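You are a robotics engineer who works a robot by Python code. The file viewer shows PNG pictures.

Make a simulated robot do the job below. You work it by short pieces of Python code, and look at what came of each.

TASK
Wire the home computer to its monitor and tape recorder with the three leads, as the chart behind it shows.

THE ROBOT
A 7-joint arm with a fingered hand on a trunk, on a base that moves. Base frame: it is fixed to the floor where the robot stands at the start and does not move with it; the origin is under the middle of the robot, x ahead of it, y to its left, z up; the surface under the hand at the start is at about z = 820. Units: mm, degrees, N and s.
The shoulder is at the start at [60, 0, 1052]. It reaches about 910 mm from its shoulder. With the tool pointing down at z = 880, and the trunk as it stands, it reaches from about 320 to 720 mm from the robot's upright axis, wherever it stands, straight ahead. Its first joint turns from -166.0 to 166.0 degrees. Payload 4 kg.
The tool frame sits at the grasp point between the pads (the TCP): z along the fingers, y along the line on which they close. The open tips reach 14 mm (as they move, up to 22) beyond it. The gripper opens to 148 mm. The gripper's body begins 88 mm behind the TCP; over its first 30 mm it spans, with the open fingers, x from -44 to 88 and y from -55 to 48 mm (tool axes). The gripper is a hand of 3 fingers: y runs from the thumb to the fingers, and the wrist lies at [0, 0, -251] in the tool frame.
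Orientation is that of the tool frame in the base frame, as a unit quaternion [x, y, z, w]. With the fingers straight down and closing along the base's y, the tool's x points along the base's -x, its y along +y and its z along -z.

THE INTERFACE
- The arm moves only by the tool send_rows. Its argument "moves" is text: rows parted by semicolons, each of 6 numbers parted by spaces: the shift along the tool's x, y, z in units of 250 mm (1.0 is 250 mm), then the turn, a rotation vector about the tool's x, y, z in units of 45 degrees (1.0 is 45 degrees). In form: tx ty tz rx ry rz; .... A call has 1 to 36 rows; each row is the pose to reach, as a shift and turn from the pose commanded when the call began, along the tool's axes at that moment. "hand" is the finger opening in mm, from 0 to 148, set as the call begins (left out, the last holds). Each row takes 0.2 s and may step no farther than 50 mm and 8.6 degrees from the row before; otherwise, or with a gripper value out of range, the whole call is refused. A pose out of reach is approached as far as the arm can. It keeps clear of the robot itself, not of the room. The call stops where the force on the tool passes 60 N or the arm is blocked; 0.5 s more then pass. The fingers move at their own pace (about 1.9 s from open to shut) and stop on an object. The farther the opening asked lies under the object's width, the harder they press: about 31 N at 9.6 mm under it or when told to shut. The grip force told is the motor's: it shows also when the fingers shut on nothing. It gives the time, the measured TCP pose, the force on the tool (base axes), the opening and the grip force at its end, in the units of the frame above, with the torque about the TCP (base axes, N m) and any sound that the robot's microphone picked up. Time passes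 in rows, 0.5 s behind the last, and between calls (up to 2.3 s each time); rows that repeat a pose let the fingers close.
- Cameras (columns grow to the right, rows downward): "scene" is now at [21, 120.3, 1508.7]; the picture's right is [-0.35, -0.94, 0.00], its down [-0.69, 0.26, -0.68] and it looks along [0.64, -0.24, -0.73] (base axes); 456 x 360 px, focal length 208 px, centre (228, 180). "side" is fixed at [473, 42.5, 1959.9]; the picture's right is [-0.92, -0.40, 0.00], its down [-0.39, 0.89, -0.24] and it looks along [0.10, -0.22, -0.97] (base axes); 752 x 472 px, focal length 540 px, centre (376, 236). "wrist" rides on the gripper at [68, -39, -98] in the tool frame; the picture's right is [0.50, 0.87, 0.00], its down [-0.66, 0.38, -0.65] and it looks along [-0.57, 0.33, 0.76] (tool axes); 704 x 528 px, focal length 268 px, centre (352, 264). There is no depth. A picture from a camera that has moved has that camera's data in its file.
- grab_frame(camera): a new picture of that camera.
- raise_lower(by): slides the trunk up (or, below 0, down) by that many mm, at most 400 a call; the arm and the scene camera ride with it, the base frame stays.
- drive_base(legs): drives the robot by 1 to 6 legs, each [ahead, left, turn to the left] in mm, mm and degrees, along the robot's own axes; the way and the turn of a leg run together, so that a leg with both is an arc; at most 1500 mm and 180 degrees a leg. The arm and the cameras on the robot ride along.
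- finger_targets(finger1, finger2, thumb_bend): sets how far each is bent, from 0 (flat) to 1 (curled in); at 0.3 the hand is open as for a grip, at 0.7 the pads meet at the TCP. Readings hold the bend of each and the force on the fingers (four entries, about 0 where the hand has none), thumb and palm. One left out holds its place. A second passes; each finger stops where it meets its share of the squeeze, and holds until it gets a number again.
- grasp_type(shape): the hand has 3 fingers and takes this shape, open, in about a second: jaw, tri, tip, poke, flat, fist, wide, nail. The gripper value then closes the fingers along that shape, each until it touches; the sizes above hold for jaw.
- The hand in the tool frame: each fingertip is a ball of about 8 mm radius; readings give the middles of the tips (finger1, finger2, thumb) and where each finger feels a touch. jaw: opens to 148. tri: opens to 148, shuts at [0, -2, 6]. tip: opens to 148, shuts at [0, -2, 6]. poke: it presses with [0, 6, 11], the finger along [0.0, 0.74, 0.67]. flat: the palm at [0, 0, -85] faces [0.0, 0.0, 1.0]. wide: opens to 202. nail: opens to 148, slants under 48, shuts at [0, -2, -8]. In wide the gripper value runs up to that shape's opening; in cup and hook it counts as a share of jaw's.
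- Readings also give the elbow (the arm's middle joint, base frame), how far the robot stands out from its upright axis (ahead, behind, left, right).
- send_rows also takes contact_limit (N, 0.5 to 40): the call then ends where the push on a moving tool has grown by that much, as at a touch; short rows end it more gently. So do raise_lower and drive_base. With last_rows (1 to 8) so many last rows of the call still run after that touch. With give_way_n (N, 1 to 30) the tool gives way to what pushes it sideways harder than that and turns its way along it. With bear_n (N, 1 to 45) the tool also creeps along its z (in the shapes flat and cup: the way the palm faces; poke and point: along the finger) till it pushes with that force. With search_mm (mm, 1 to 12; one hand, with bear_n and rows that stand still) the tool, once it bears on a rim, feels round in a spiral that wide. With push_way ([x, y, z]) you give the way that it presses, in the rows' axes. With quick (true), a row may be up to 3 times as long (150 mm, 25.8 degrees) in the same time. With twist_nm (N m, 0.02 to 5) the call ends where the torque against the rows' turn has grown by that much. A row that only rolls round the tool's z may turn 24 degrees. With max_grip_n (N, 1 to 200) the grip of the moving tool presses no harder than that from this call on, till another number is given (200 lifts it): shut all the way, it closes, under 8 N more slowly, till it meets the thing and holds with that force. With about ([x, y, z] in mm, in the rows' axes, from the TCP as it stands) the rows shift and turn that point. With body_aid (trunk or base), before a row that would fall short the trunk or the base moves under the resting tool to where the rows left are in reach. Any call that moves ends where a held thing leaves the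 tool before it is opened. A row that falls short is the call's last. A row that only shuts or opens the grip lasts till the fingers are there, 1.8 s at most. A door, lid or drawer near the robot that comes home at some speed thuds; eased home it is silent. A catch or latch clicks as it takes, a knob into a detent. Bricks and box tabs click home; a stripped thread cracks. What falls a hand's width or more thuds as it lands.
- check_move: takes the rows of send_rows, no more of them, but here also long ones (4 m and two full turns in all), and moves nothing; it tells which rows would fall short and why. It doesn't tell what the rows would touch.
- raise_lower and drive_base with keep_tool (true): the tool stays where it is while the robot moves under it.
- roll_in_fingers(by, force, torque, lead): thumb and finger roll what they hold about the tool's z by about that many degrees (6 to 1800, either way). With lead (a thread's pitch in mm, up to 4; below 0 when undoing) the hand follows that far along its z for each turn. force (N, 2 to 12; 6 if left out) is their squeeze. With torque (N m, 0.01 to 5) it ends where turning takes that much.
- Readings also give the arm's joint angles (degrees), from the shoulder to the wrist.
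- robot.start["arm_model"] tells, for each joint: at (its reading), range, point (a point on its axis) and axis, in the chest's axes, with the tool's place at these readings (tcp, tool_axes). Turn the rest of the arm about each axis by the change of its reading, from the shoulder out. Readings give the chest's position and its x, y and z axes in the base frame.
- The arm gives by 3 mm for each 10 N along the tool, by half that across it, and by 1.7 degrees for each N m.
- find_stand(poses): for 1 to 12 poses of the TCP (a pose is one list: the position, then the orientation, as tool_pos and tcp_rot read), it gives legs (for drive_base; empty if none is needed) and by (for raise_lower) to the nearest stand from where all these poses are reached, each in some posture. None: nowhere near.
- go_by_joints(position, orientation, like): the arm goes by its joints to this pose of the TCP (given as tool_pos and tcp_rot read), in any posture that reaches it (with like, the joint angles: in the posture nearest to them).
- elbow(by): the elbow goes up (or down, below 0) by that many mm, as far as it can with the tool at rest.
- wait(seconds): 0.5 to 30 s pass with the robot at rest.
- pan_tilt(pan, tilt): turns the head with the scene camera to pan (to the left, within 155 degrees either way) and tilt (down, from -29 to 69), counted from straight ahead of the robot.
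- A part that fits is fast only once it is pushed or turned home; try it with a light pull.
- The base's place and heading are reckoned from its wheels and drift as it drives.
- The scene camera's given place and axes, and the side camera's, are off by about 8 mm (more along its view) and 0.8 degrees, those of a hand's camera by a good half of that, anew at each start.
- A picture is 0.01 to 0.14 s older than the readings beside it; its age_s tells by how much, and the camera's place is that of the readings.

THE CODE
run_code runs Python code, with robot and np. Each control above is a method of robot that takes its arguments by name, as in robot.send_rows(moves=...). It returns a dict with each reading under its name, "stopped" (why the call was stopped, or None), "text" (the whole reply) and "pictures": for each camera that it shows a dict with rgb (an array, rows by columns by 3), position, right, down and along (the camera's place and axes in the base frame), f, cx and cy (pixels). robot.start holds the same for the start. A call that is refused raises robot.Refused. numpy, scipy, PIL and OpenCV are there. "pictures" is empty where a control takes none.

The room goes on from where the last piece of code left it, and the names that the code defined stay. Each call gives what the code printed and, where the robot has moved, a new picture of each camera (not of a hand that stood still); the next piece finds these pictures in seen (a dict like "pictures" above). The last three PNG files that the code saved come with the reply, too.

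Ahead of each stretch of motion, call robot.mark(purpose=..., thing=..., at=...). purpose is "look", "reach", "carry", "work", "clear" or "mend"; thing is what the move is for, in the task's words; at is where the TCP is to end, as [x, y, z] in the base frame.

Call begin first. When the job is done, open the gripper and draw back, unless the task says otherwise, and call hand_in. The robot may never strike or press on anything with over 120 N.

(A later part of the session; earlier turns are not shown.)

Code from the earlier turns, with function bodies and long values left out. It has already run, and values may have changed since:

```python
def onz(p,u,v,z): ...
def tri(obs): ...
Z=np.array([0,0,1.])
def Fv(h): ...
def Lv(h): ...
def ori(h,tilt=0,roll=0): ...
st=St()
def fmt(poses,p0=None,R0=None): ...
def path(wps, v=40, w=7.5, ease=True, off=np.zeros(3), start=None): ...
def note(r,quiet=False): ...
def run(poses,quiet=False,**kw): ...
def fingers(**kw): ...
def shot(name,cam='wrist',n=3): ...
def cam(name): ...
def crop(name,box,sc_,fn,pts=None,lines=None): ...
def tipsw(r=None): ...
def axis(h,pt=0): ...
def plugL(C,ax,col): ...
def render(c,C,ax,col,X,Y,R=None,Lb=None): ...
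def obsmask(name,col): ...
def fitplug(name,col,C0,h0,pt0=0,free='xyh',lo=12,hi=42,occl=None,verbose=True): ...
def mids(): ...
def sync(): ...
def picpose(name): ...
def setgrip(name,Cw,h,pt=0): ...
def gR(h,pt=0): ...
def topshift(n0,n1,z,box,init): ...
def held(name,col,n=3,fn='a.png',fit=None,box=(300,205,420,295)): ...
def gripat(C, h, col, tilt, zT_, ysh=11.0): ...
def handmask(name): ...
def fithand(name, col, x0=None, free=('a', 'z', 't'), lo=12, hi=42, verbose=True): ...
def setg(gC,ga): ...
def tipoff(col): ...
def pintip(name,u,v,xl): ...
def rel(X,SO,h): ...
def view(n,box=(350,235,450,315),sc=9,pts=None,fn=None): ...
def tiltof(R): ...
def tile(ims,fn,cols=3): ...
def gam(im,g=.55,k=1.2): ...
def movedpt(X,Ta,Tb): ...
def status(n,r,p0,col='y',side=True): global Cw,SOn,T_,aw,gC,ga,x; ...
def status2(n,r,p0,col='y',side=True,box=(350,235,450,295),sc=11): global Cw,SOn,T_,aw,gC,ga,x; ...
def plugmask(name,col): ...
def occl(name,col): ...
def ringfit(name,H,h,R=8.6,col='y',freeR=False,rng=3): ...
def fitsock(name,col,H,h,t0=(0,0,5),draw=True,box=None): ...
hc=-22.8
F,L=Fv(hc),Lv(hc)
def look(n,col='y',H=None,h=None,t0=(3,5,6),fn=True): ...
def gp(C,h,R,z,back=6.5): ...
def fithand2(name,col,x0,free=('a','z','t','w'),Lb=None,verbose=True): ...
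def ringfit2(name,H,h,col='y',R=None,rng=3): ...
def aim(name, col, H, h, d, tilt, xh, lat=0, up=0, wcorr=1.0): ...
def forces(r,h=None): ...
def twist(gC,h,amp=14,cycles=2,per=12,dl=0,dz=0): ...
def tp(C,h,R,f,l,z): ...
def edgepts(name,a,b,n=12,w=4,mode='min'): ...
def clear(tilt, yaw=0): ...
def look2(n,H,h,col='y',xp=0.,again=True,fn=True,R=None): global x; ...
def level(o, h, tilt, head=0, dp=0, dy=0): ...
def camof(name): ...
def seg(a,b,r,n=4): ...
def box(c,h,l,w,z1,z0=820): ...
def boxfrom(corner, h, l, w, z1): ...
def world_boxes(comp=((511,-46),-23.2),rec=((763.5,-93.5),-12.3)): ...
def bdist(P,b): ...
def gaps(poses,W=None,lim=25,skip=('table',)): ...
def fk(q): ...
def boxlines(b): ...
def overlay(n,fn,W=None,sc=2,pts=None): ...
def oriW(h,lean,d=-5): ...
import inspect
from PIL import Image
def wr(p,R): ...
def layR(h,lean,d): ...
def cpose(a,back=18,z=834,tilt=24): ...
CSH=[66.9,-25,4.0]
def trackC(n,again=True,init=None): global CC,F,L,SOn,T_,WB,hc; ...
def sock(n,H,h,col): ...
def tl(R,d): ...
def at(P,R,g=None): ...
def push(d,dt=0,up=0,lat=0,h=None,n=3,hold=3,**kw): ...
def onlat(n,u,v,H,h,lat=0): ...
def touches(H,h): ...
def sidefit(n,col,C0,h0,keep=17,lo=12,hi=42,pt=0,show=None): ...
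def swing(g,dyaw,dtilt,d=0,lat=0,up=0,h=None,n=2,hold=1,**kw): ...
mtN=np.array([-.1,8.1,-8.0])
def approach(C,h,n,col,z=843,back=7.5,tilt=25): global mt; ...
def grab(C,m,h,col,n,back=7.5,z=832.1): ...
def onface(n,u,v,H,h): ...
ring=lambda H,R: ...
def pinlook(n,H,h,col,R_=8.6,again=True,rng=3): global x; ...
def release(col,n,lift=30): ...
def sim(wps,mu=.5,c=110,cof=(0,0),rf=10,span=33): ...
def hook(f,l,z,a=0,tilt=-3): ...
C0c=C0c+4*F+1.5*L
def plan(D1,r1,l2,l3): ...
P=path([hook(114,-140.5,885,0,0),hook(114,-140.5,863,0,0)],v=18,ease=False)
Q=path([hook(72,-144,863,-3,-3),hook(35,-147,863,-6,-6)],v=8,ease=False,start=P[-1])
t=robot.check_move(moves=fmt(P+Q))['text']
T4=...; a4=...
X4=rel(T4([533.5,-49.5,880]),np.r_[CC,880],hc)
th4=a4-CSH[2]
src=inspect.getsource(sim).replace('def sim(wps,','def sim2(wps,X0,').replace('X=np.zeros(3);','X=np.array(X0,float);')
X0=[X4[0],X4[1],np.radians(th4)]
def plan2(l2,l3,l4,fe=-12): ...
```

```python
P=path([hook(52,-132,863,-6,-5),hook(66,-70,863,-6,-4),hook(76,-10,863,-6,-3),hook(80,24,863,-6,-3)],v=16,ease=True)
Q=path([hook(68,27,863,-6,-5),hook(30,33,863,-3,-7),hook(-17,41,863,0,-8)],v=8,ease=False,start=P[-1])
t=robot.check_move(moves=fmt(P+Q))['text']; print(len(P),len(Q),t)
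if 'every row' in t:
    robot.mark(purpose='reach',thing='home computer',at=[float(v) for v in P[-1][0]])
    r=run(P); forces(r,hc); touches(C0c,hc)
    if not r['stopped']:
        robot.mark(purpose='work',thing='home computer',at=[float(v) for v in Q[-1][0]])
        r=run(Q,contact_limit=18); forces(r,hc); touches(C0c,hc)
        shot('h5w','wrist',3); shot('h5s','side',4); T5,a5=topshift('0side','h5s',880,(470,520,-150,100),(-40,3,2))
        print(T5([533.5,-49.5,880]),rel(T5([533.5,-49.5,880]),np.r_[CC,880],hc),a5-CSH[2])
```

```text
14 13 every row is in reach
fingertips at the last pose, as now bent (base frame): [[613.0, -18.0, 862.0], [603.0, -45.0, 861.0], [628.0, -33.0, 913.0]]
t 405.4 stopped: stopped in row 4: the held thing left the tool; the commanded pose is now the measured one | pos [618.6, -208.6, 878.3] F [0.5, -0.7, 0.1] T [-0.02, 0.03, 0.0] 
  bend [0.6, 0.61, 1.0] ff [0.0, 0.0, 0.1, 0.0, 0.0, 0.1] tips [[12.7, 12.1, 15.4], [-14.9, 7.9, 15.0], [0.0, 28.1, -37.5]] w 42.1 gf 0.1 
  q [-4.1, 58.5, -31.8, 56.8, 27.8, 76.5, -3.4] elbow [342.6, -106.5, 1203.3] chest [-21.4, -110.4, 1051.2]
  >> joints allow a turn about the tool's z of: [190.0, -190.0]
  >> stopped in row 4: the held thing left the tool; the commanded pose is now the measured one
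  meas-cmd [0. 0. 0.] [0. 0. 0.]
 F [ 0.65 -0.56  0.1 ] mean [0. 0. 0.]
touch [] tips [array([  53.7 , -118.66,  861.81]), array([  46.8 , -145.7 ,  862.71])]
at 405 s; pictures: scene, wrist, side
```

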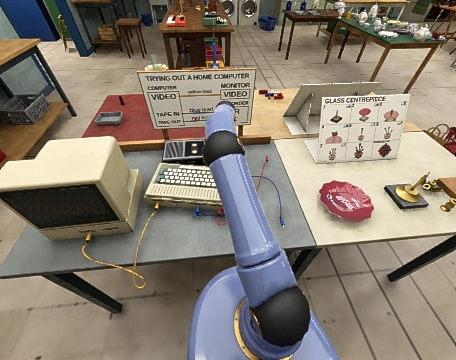

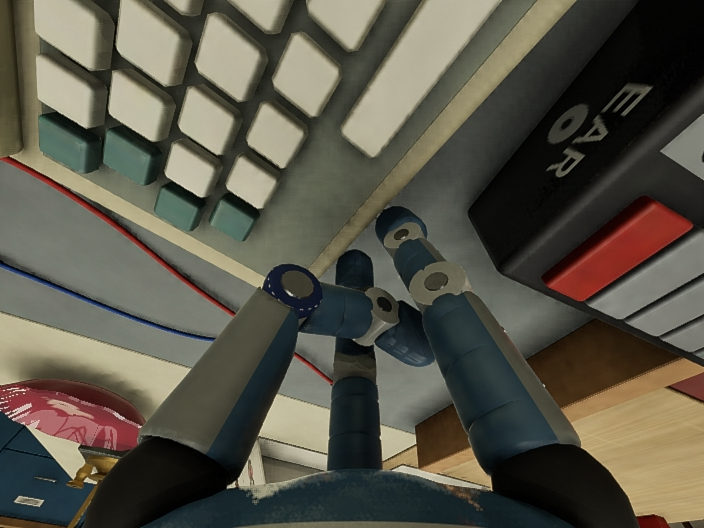

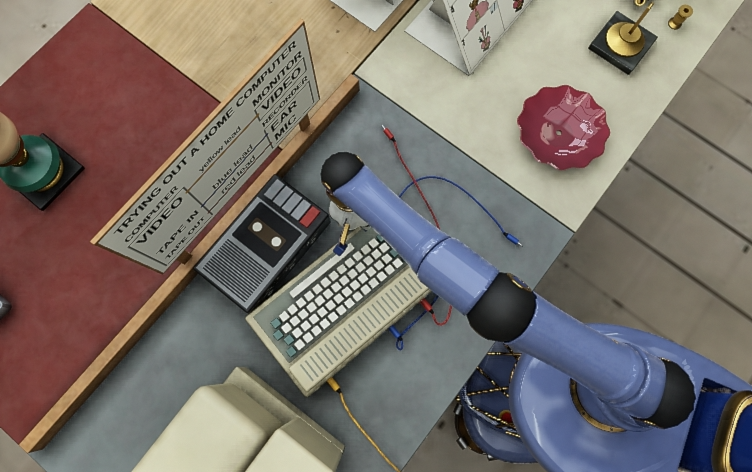

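```python
P=path([hook(67,-70,863,-6,-4),hook(76.5,-10,863,-6,-3),hook(80,24,863,-6,-3)],v=18,ease=True)
Q=path([hook(68,27,863,-6,-5),hook(30,33,863,-3,-7),hook(-17,41,863,0,-8)],v=8,ease=False,start=P[-1])
r=run(P); forces(r,hc); touches(C0c,hc); shot('h5a','wrist',3)
if not r['stopped']:
    robot.mark(purpose='work',thing='home computer',at=[float(v) for v in Q[-1][0]])
    r=run(Q,contact_limit=18); forces(r,hc); touches(C0c,hc)
    shot('h5w','wrist',3); shot('h5s','side',4); T5,a5=topshift('0side','h5s',880,(440,520,-170,110),(-40,3,2))
    print(T5([533.5,-49.5,880]),rel(T5([533.5,-49.5,880]),np.r_[CC,880],hc),a5-CSH[2])
```

```text
t 408.2 stopped: None | pos [683.9, -64.4, 877.5] F [0.4, 0.2, 0.3] T [-0.03, 0.01, 0.01] 
  bend [0.6, 0.61, 1.0] ff [0.0, 0.2, 0.0, 0.0, 0.0, 0.0] tips [[12.7, 12.1, 15.4], [-14.7, 8.5, 15.6], [0.0, 28.1, -37.5]] w 42.1 gf 0.4 
  q [-6.7, 77.2, -28.5, 14.3, 28.8, 93.1, 20.1] elbow [374.7, -87.7, 1093.1] chest [-21.6, -110.6, 1051.2]
  >> joints allow a turn about the tool's z of: [150.0, -190.0]
  meas-cmd [-0.93 -0.57 -0.7 ] [-0.01  0.13  0.09]
 F [0.34 0.29 0.3 ] mean [0. 0. 0.]
touch [] tips [array([ 82.71,  37.03, 861.45]), array([ 76.3 ,  10.15, 861.48])]
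t 412.6 stopped: None | pos [596.6, -24.1, 877.9] F [6.3, -0.6, 0.7] T [-0.01, -0.1, 0.06] 
  bend [0.58, 0.59, 1.0] ff [2.3, 4.2, 0.1, 0.0, 0.0, 0.1] tips [[14.1, 18.1, 16.6], [-15.6, 15.8, 15.4], [0.0, 28.1, -37.5]] w 41.9 gf 3.5 
  q [-21.7, 54.5, -29.0, 63.6, 26.5, 75.0, 7.5] elbow [316.6, -15.5, 1220.3] chest [-21.2, -110.5, 1050.7]
  >> touch: [[13.8, 11.6, 16.1], [-15.6, 10.7, 16.3], -]
  >> joints allow a turn about the tool's z of: [180.0, -210.0]
  meas-cmd [ 0.86  0.92 -1.05] [ 0.1 -0.5  0.1]
 F [6.26 0.95 0.7 ] mean [0. 0. 0.]
touch [array([-14.89,  57.39, 860.47]), array([-15.75,  27.99, 860.28]), None] tips [array([ -8.51,  57.7 , 859.12]), array([-10.58,  27.99, 860.5 ])]
shift [-41.12   8.52   2.2 ] err 0.448
[493.09 -38.91 880.  ] [-115.26    8.56   -0.  ] -1.615426918280026
at 413 s; pictures: scene, wrist, side
```

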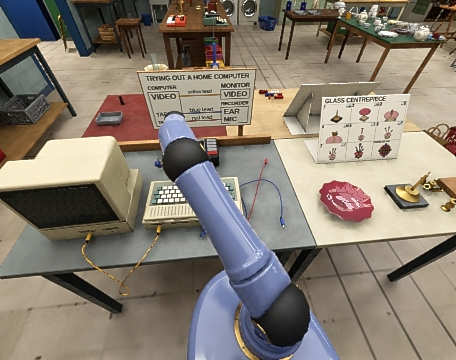

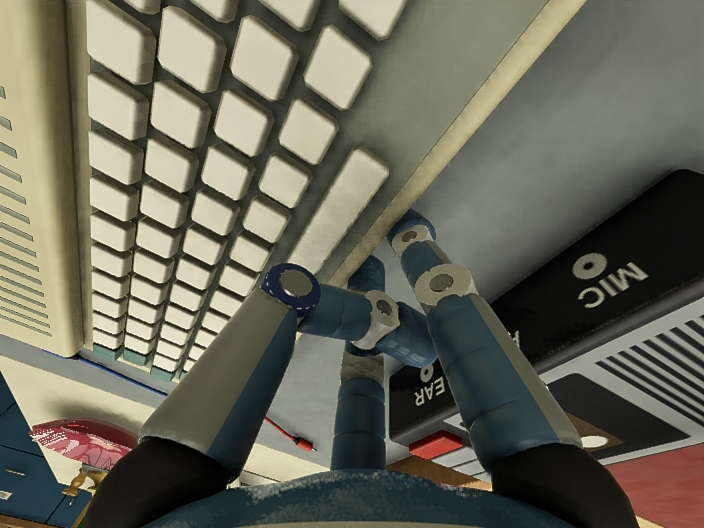

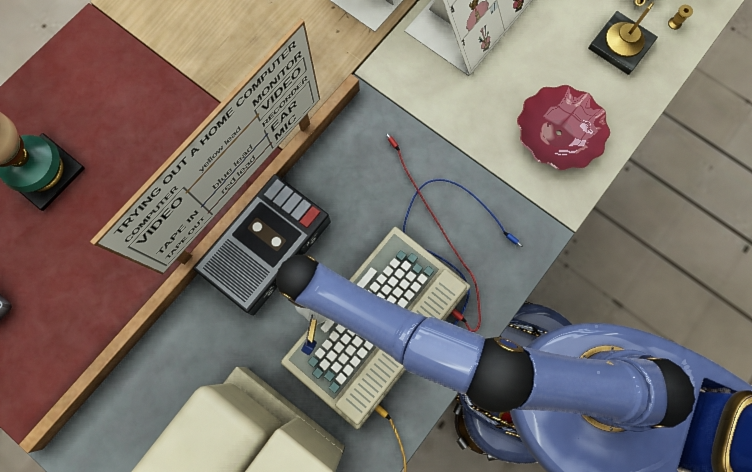

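```python
HE,e=tri([(cam('h4w'),622,105.5),(cam('h5w'),427,372)]); print('EAR',HE,e)
hr_=-13.6; HM=onface('h5w',589.5,265.5,HE,hr_); print('MIC',HM,rel(HM,HE,hr_), onz(cam('h5w'),589.5,265.5,HE[2]))
C0=onz(cam('h5s'),392.5,141.5,825.5); Cr,hr,_=fitplug('h5s','r',C0,-30,0,'xyh',10,60); Cr=Cr+[5,2,0]
CCs=T5([533.5,-49.5,880])[:2]; hcs=-17.85+a5; WB=world_boxes((CCs+[4,0],hcs),((785,-96.5),-13.6))
p=st.p.copy()
robot.mark(purpose='clear',thing='home computer',at=[float(v) for v in p+20*F+50*Z])
P=path([(p+16*F+3*Z,ori(hc,-5)),(p+22*F-20*L+52*Z,ori(hc,2))],v=20,ease=False)
r=run(P,quiet=True)
if r['stopped']: print(r['stopped']); run(path([P[-1]],v=25,ease=False),quiet=True)
note(robot.grasp_type(shape='nail'))
mt=mtN.copy(); R=ori(hr,25); pg=gp(Cr,hr,R,868,back=6.5)
P=path([((610,-230,935),ori(hc-6,14)),(pg+[-4,16,22],ori(hr+2,24)),(pg,R)],v=40,w=7.8); print(len(P),wr(pg,R),gaps(P,skip=())); t=robot.check_move(moves=fmt(P))['text']; print(t)
if 'every row' in t:
    robot.mark(purpose='reach',thing='red plug',at=[float(v) for v in pg])
    run(P,hand=17,max_grip_n=30)
    fingers(thumb_bend=1.0)
    if st.r['bend'][2]<.97: fingers(thumb_bend=1.0)
    shot('m1w','wrist',4); shot('m1s','side',6)
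    C1,h1,p1=fitplug('m1w','r',Cr,hr,0,'xyh',10,60); print(C1-Cr)
    im=gam(crop('m1w',(270,150,430,270),6,None,lines=plugL(C1,axis(h1,0),'r')),.7,1.1); Image.fromarray(im).save('a.png')
    crop('m1s',(330,230,520,450),5,'b.png')
```

```text
EAR [ 695.57 -142.8   844.27] [array([-4.1, -0.8]), array([1.4, 1.2])]
MIC [728.51  -6.63 842.9 ] [ -0.   140.1   -1.37] [727.08  -6.08 844.27]
h5s {'x': 627.09, 'y': -427.14, 'z': 825.5, 'h': -31.39, 'p': 0.0, 'R': 5.5, 'L': 26.0} rms 0.083
stopped in row 3: the held thing left the tool; the commanded pose is now the measured one
t 415.3 stopped: None | pos [611.8, -50.8, 929.6] F [-0.5, -0.1, -0.8] T [0.02, 0.01, 0.0] 
  bend [0.31, 0.31, 0.33] ff [0.0, 0.1, 0.0, 0.0, 0.1, 0.1] tips [[69.3, 39.6, 6.7], [-70.2, 40.0, 6.8], [0.3, -77.3, 7.8]] w 138.6 gf 0.1 
  q [-23.5, 46.6, -31.6, 69.6, 23.6, 68.2, 6.3] elbow [289.4, -20.7, 1260.5] chest [-21.1, -110.4, 1050.2]
12 (array([ 533., -364., 1085.]), 556) {}
every row is in reach
fingertips at the last pose, as now bent (base frame): [[694.0, -380.0, 868.0], [621.0, -501.0, 868.0], [562.0, -382.0, 816.0]]
t 418.5 stopped: None | pos [622.5, -421.2, 855.5] F [0.3, 0.0, 0.7] T [0.0, 0.01, -0.03] 
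  bend [0.72, 0.72, 0.58] ff [0.0, 0.0, 0.0, 0.0, 0.1, 0.0] tips [[13.2, 8.5, -9.1], [-12.5, 7.3, -9.2], [0.2, -16.2, -9.0]] w 18.0 gf 0.0 
  q [9.6, 52.0, -29.5, 78.7, 38.0, 32.5, -20.9] elbow [317.8, -175.7, 1236.5] chest [-22.3, -110.8, 1052.4]
  >> joints allow a turn about the tool's z of: [210.0, -210.0]
  meas-cmd [-0.71 -1.6  -1.83] [-0.03 -0.02  0.03]
t 419.5 stopped: None | pos [622.6, -421.1, 855.6] F [-1.0, -0.3, 0.0] T [-0.01, 0.01, -0.01] 
  bend [0.71, 0.71, 0.98] ff [0.0, 0.1, 0.1, 0.0, 0.0, 0.0] tips [[14.0, 7.6, -8.6], [-13.5, 7.9, -8.3], [-0.2, 25.6, -34.6]] w 20.3 gf 0.0 
  q [9.6, 52.0, -29.5, 78.7, 38.0, 32.5, -21.0] elbow [317.8, -175.7, 1236.5] chest [-22.2, -110.8, 1052.4]
  >> mean force: [-0.09, 0.26, 0.03]
m1w {'x': 634.18, 'y': -425.99, 'z': 825.5, 'h': -31.31, 'p': 0.0, 'R': 5.5, 'L': 26.0} rms 0.144
[ 2.09 -0.85  0.  ]
at 420 s; pictures: scene, wrist, side, a.png, b.png
```

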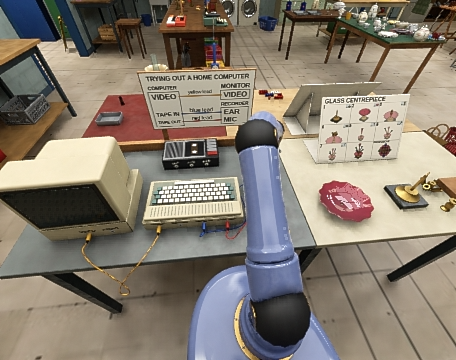

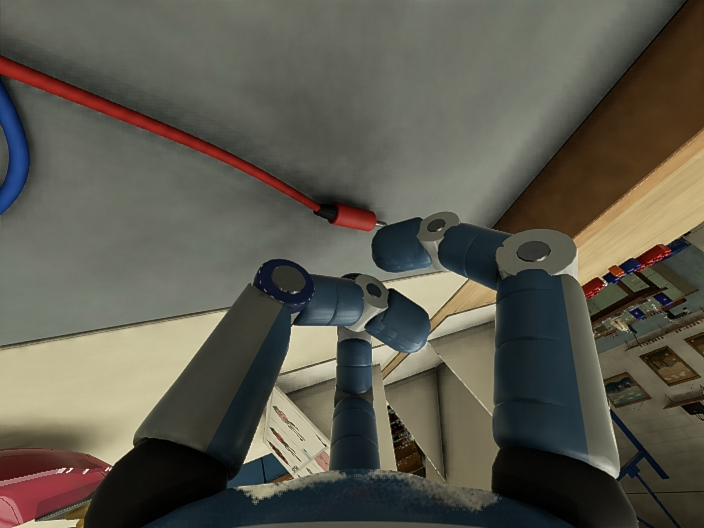

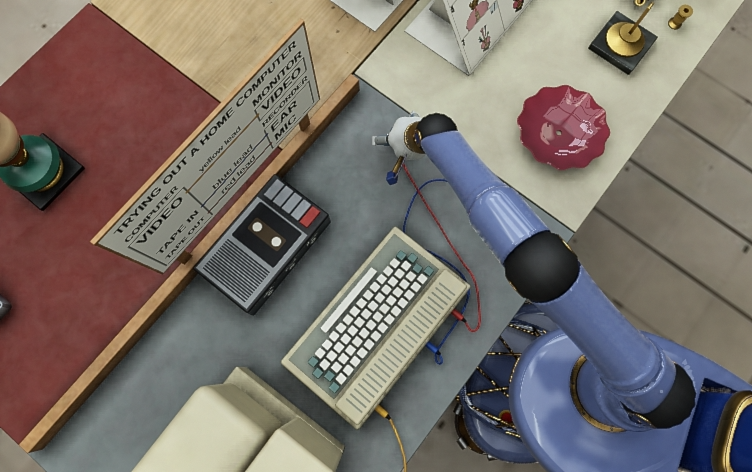

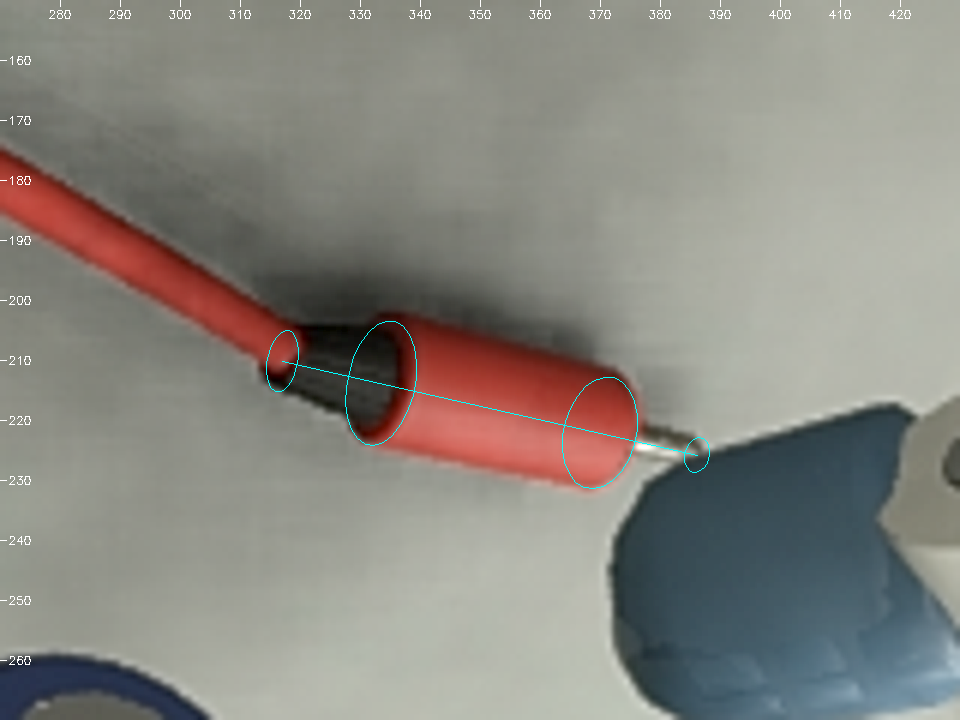

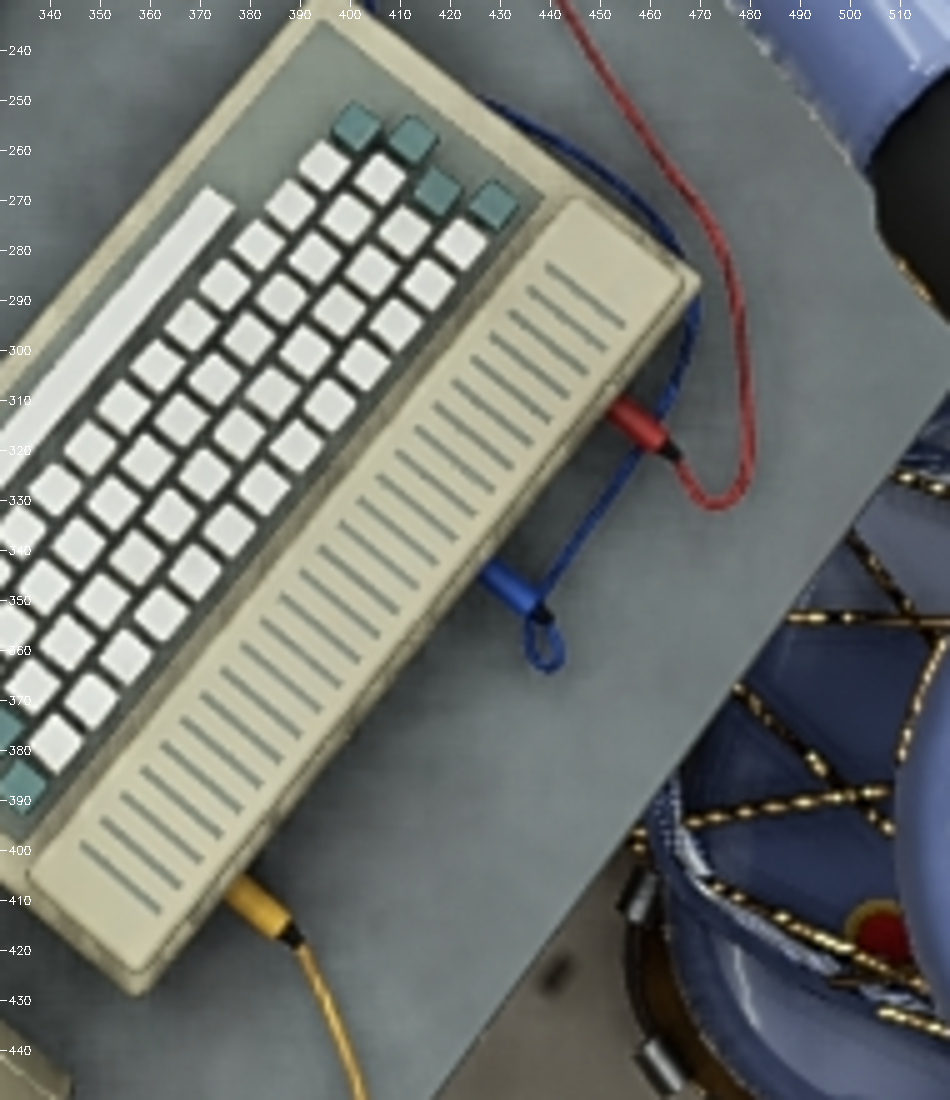

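```python
pts=[(465,321),(469,329),(474,331.5),(479,326),(480,315),(478,295),(474,279),(462,262),(450,244),(440,227),(428,204),(417,185),(407,166),(399,151)]
X_=np.array([onz(cam('h5s'),u,v,z) for (u,v),z in zip(pts,[843,836,828]+[823]*11)]); print('cord',np.linalg.norm(np.diff(X_,axis=0),axis=1).sum(),X_[0])
def down(n,C,h,back=6.5,z=832.2,ref='b3w',pic=None):
    global mt
    mt=np.mean(np.array(st.r['fingertips'])[:2],0); pp,RR=picpose(pic); R=ori(h,25); e=(st.p-pp)*[1,1,.6]
    t1=gp(C,h,R,843,back)+e; t2=gp(C,h,R,z,back)+e; Rc=R@RR.T@st.R
    run(path([(t1,Rc),(t2,Rc)],v=10,ease=False)+[(t2,Rc)]); shot(n,'wrist',4)
    print(rel(np.mean(tipsw(st.r)[:2],0),C,h))
    Image.fromarray(np.hstack([gam(crop(n,(315,230,415,300),7,None),.7,1.1),gam(crop(ref,(315,230,415,300),7,None),.7,1.1)])).save('a.png')
Cr,hr=C1,h1
down('m2w',Cr,hr,ref='r8w',pic='m1w')
```

```text
cord 481.91399443416566 [ 334.88 -119.25  843.  ]
t 420.8 stopped: None | pos [626.1, -420.5, 820.6] F [0.1, 0.1, -0.8] T [0.01, 0.02, 0.02] 
  bend [0.71, 0.71, 1.0] ff [0.1, 0.1, 0.0, 0.1, 0.0, 0.1] tips [[14.0, 7.6, -8.6], [-13.5, 7.9, -8.3], [0.3, 27.1, -39.4]] w 24.5 gf 0.0 
  q [11.5, 55.6, -26.8, 77.6, 39.4, 29.6, -22.2] elbow [324.9, -181.6, 1215.2] chest [-22.2, -110.7, 1052.5]
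  >> joints allow a turn about the tool's z of: [210.0, -210.0]
  meas-cmd [ 0.07  0.13 -1.44] [ 0.07 -0.04  0.2 ]
[-6.29  0.69  6.03]
at 421 s; pictures: scene, wrist, side, a.png
```

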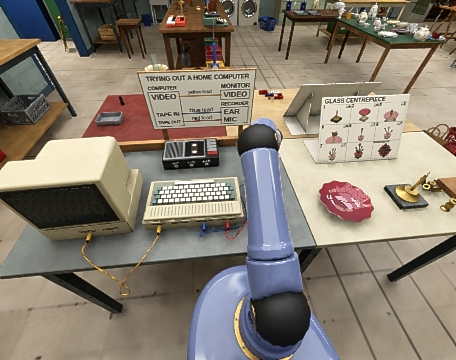

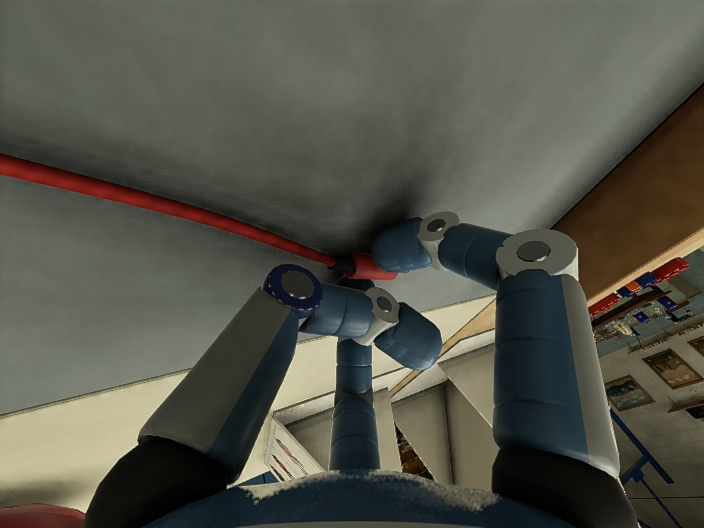

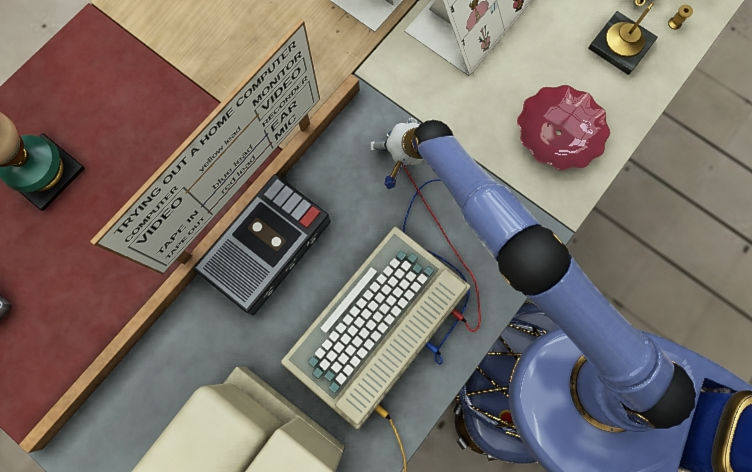

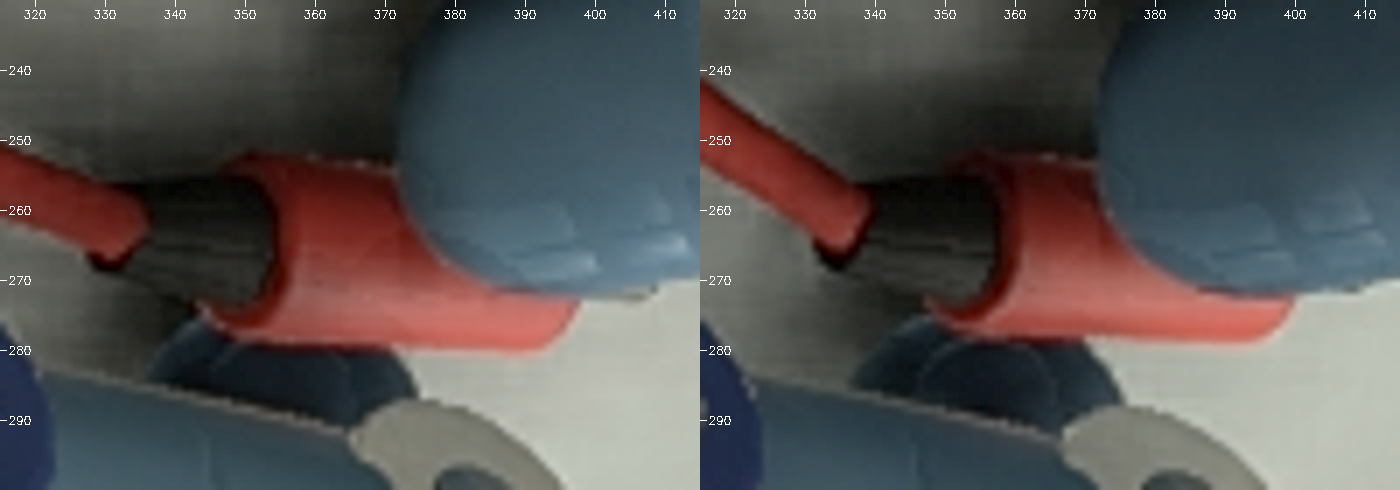

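```python
run([(st.p-2.0*Fv(hr),st.R)]*2); shot('m3w','wrist',3)
a=gam(crop('m3w',(315,230,415,300),7,None),.7,1.1)
fingers(finger1=1.0,finger2=1.0); forces(st.r,hr); shot('m4w','wrist',4)
x,gC,ga,Cw,aw=fithand2('m4w','r',dict(a=7,z=-4,t=15))
Image.fromarray(np.hstack([a,gam(crop('m4w',(315,230,415,300),7,None,lines=plugL(Cw,aw,'r')),.7,1.1)])).save('a.png')
```

```text
t 421.3 stopped: None | pos [624.7, -419.7, 821.4] F [-0.1, -1.1, -0.2] T [0.02, -0.04, 0.03] 
  bend [0.71, 0.71, 1.0] ff [0.0, 0.0, 0.1, 0.0, 0.0, 0.0] tips [[14.0, 7.6, -8.6], [-13.5, 7.9, -8.3], [-0.3, 28.4, -40.1]] w 24.8 gf 0.1 
  q [11.5, 55.2, -26.6, 78.2, 39.5, 29.2, -22.4] elbow [323.7, -182.4, 1217.8] chest [-22.3, -110.8, 1052.5]
  >> joints allow a turn about the tool's z of: [210.0, -210.0]
  meas-cmd [ 0.38 -0.11 -0.64] [ 0.23 -0.08  0.23]
t 422.4 stopped: None | pos [624.8, -419.7, 821.5] F [0.2, 1.6, 0.4] T [-0.01, 0.0, -0.01] 
  bend [0.74, 0.74, 1.0] ff [15.0, 15.4, 0.1, 0.0, 0.0, 0.0] tips [[11.9, -1.3, -10.3], [-7.8, 6.1, -9.7], [-0.3, 28.4, -40.1]] w 28.2 gf 14.6 
  q [11.5, 55.2, -26.6, 78.2, 39.5, 29.3, -22.4] elbow [327.4, -183.9, 1219.4] chest [-22.2, -110.8, 1052.5]
  >> mean force: [0.09, -0.26, 0.08]
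  >> touch: [[8.6, 1.5, -8.1], [-3.0, 5.1, -6.7], -]
 F [-0.66  1.47  0.4 ] mean [ 0.21 -0.18  0.08]
m4w {'x': 0.0, 'a': 10.01, 'z': -0.04, 't': 9.5, 'w': 32.85, 'L': 26.0, 'R': 5.5} rms 0.204
at 422 s; pictures: scene, wrist, side, a.png
```

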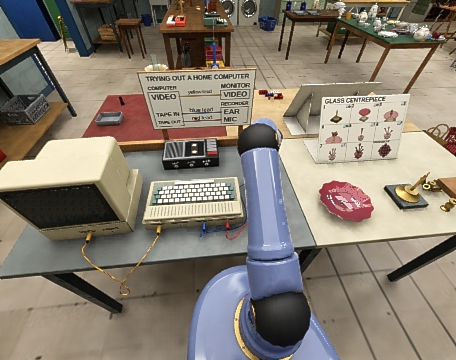

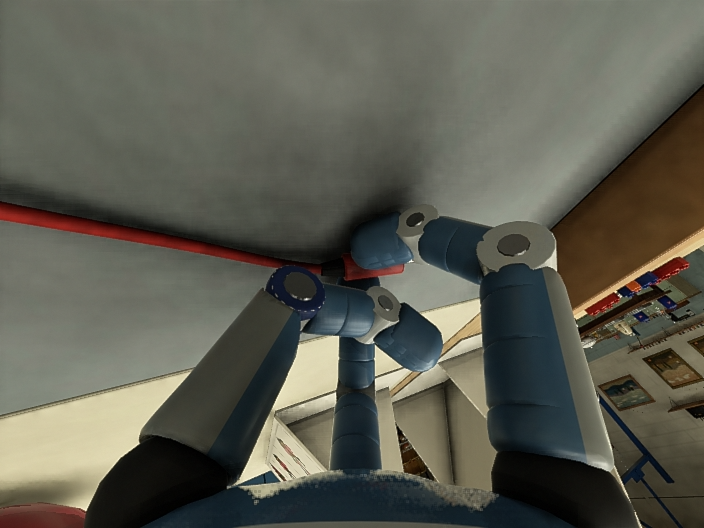

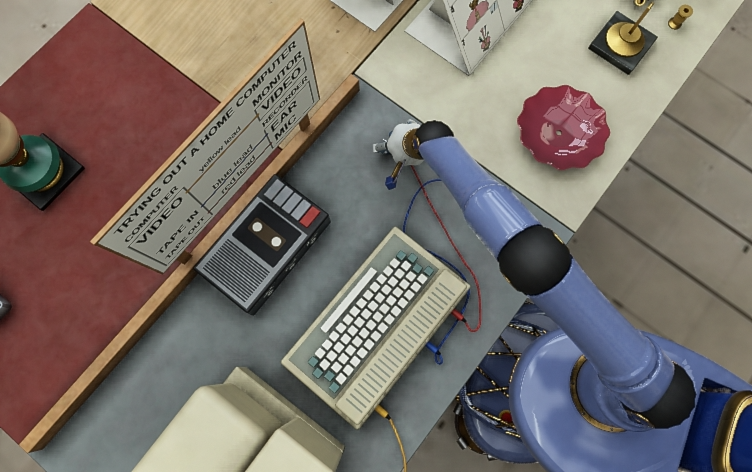

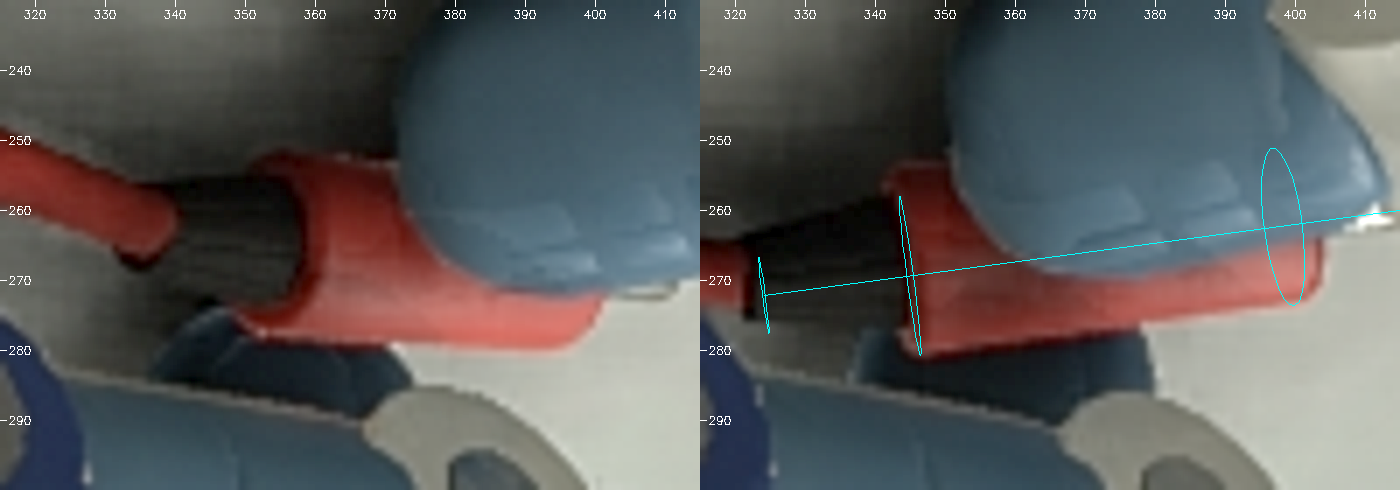

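```python
p=st.p.copy(); R=st.R.copy(); R2=ori(hr-10,25); q_=np.array([598,-338,822.8])
P=path([(p+[-3,8,14],R),(q_+[3,-12,14],R2),(q_,R2)],v=22,w=7); print(len(P),gaps(P,skip=())); t=robot.check_move(moves=fmt(P))['text']; print(t)
if 'every row' in t:
    robot.mark(purpose='mend',thing='red plug',at=[float(v) for v in q_])
    run(P); shot('m5w','wrist',2)
    p=st.p.copy(); R=st.R.copy()
    run([(p+.5*Z,R),(p+2*Z,R)]+path([(p+36*Z,ori(hr+10,25))],v=10,start=(p+2*Z,R),ease=False)+[(p+36*Z,ori(hr+10,25))],hand=17)
    fingers(thumb_bend=1.0)
    if st.r['bend'][2]<.97: fingers(thumb_bend=1.0)
    shot('m6w','wrist',4); shot('m6s','side',4)
    Image.fromarray(np.hstack([gam(crop('m5w',(295,190,435,310),5,None),.7,1.1),gam(crop('m6w',(275,150,415,270),5,None),.7,1.1)])).save('a.png')
```

```text
7 {('f1', 'table'): (4.4, 6), ('f2', 'table'): (4.4, 6), ('th', 'table'): (0.4, 6)}
every row is in reach
fingertips at the last pose, as now bent (base frame): [[602.0, -326.0, 830.0], [594.0, -345.0, 833.0], [605.0, -344.0, 870.0]]
t 424.2 stopped: None | pos [599.6, -338.0, 820.6] F [-0.4, 0.3, 0.2] T [-0.02, 0.04, -0.04] 
  bend [0.75, 0.74, 1.0] ff [13.6, 12.8, 0.0, 0.1, 0.1, 0.0] tips [[10.8, -3.0, -10.6], [-8.3, 7.0, -11.1], [0.2, 27.7, -40.6]] w 29.2 gf 13.3 
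  q [-5.4, 50.4, -34.6, 93.1, 38.9, 23.4, -5.2] elbow [317.8, -103.6, 1242.7] chest [-22.2, -110.8, 1052.5]
  >> touch: [[6.4, -0.5, -7.7], [-3.2, 4.2, -8.3], -]
  >> joints allow a turn about the tool's z of: [200.0, -240.0]
  meas-cmd [ 1.6  0.  -2.2] [0.07 0.2  0.02]
t 426.2 stopped: None | pos [598.4, -338.2, 857.0] F [0.0, 0.2, 0.0] T [0.01, 0.0, -0.01] 
  bend [0.71, 0.71, 0.59] ff [0.1, 0.0, 0.0, 0.0, 0.0, 0.1] tips [[14.1, 8.7, -8.6], [-13.6, 8.8, -7.2], [0.0, -15.1, -8.6]] w 16.8 gf 0.0 
  q [7.3, 41.8, -21.3, 94.8, 35.5, 23.6, -29.1] elbow [283.4, -152.7, 1281.5] chest [-22.2, -110.8, 1052.4]
  >> joints allow a turn about the tool's z of: [220.0, -220.0]
  meas-cmd [ 0.4 -0.2 -1.8] [-0.04 -0.01  0.02]
t 427.3 stopped: None | pos [598.5, -337.8, 856.8] F [-0.3, 0.4, -0.2] T [0.01, 0.0, 0.01] 
  bend [0.71, 0.71, 1.0] ff [0.0, 0.0, 0.0, 0.0, 0.0, 0.0] tips [[14.1, 8.7, -8.6], [-13.6, 8.8, -7.2], [0.1, 28.1, -37.6]] w 23.2 gf 0.2 
  q [7.3, 41.8, -21.3, 94.8, 35.5, 23.6, -29.0] elbow [285.6, -154.8, 1280.4] chest [-22.2, -110.8, 1052.4]
  >> mean force: [0.14, 0.02, 0.17]
at 427 s; pictures: scene, wrist, side, a.png
```

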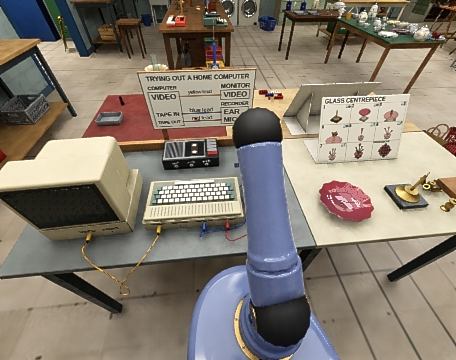

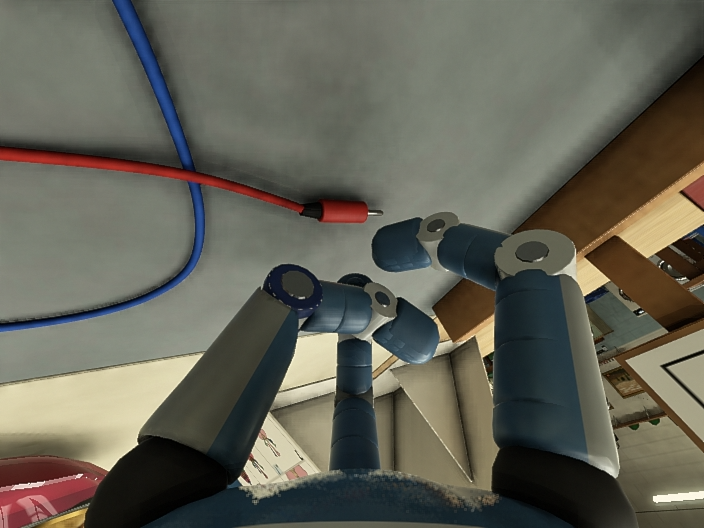

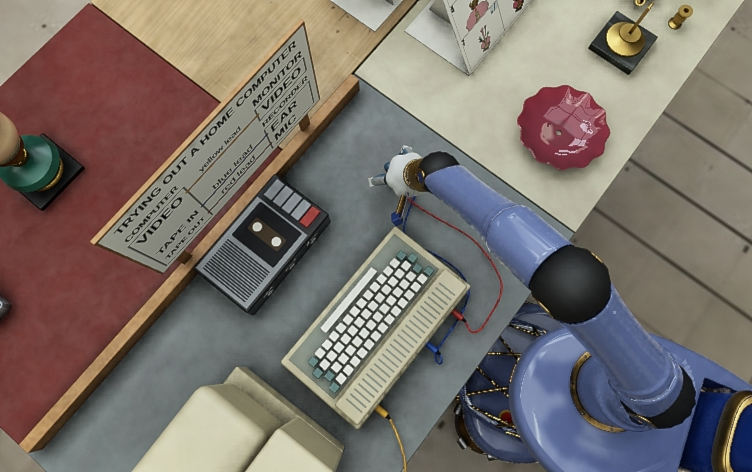

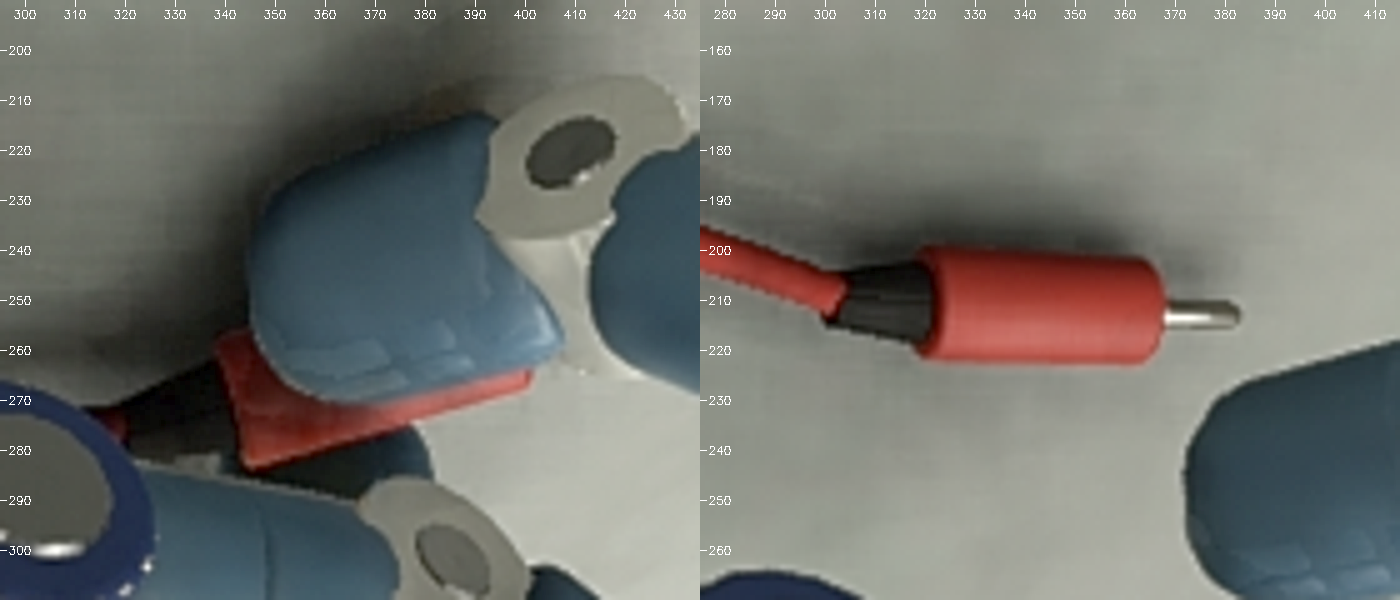

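```python
Cr,hr,_=fitplug('m6w','r',onz(cam('m6w'),343,211,825.5),-4,0,'xyh',10,60)
robot.mark(purpose='reach',thing='red plug',at=[float(v) for v in gp(Cr,hr,ori(hr,25),832,6.5)])
down('m7w',Cr,hr,back=6.8,z=832.6,ref='r8w',pic='m6w')
```

```text
m6w {'x': 605.34, 'y': -336.93, 'z': 825.5, 'h': -9.74, 'p': 0.0, 'R': 5.5, 'L': 26.0} rms 0.117
t 428.8 stopped: None | pos [593.0, -337.1, 822.5] F [-0.4, 0.9, -0.6] T [0.0, -0.03, 0.02] 
  bend [0.71, 0.71, 1.0] ff [0.1, 0.0, 0.0, 0.0, 0.1, 0.0] tips [[14.1, 8.7, -8.6], [-13.6, 8.8, -7.2], [-0.1, 28.7, -39.0]] w 24.8 gf 0.1 
  q [17.7, 43.8, -10.0, 96.0, 38.9, 20.0, -47.7] elbow [282.6, -193.0, 1271.4] chest [-22.2, -110.7, 1051.9]
  >> joints allow a turn about the tool's z of: [240.0, -210.0]
  meas-cmd [ 0.34 -0.83 -0.16] [-0.23  0.18  0.03]
[-7.51 -2.    7.84]
at 429 s; pictures: scene, wrist, side, a.png
```

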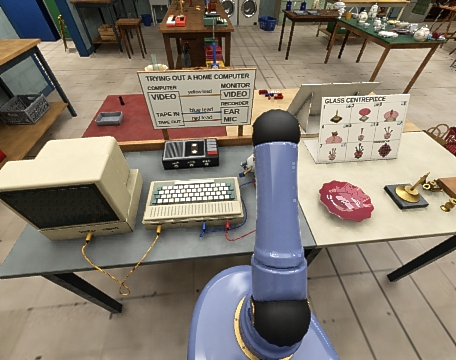

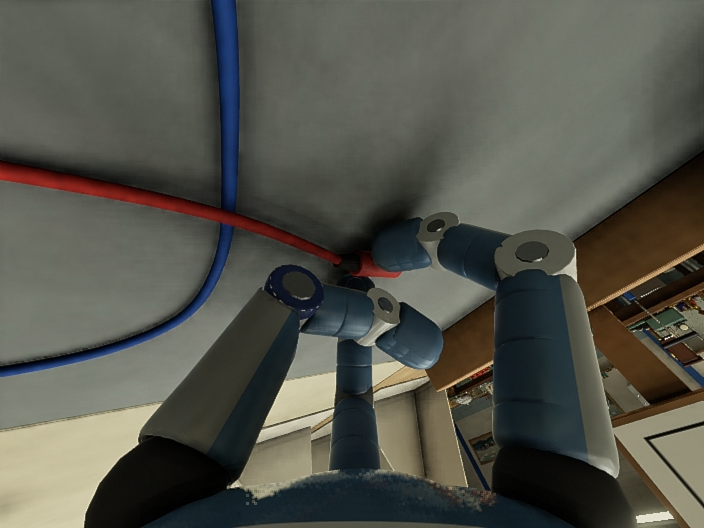

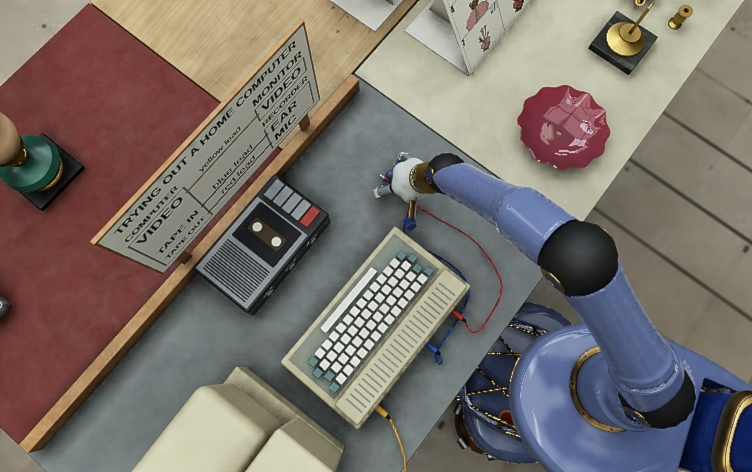

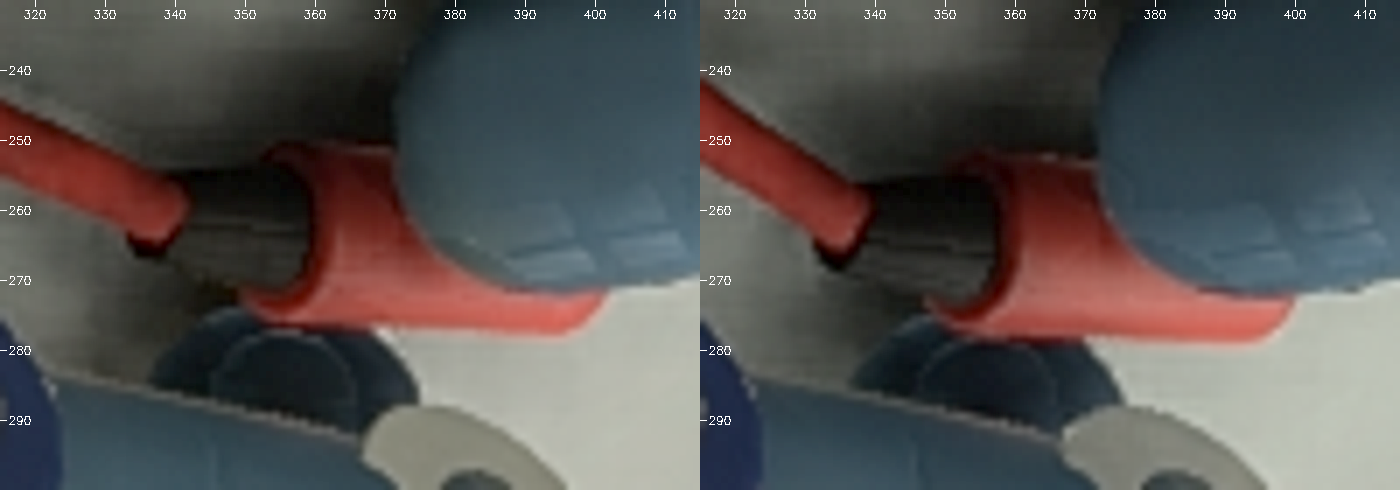

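```python
run([(st.p+1.1*Fv(hr)+1.0*Lv(hr)-.2*Z,st.R)]*2); shot('m8w','wrist',3)
a=gam(crop('m8w',(315,230,415,300),7,None),.7,1.1)
fingers(finger1=1.0,finger2=1.0); forces(st.r,hr); shot('m9w','wrist',4)
x,gC,ga,Cw,aw=fithand2('m9w','r',dict(a=7,z=-4,t=15))
Image.fromarray(np.hstack([a,gam(crop('m9w',(315,230,415,300),7,None,lines=plugL(Cw,aw,'r')),.7,1.1)])).save('a.png')
```

```text
t 429.3 stopped: None | pos [595.1, -334.6, 821.6] F [0.9, -0.9, 0.0] T [0.01, -0.02, 0.01] 
  bend [0.71, 0.71, 1.0] ff [0.1, 0.0, 0.1, 0.1, 0.0, 0.0] tips [[14.1, 8.7, -8.6], [-13.6, 8.8, -7.2], [0.1, 28.7, -39.4]] w 25.2 gf 0.1 
  q [17.5, 44.0, -10.2, 95.7, 38.8, 20.2, -47.4] elbow [284.2, -193.5, 1266.8] chest [-22.1, -110.7, 1051.9]
  >> joints allow a turn about the tool's z of: [240.0, -210.0]
  meas-cmd [ 1.19  0.87 -0.86] [-0.23  0.18  0.03]
t 430.2 stopped: None | pos [594.9, -334.7, 821.5] F [0.0, 1.0, 0.3] T [-0.01, -0.02, 0.0] 
  bend [0.73, 0.74, 1.0] ff [12.1, 12.5, 0.0, 0.0, 0.0, 0.0] tips [[10.5, 1.9, -9.0], [-10.2, 1.2, -9.2], [0.1, 28.7, -39.4]] w 27.2 gf 12.6 
  q [17.5, 44.0, -10.1, 95.7, 38.8, 20.1, -47.4] elbow [284.2, -193.5, 1266.8] chest [-22.2, -110.8, 1051.9]
  >> mean force: [0.1, 0.32, 0.07]
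  >> touch: [[5.8, 1.6, -4.8], [-5.2, 1.2, -4.1], -]
 F [-0.17  0.99  0.3 ] mean [0.04 0.33 0.07]
m9w {'x': 0.0, 'a': 6.24, 'z': -3.46, 't': 15.59, 'w': -1.83, 'L': 26.0, 'R': 5.5} rms 0.223
at 430 s; pictures: scene, wrist, side, a.png
```

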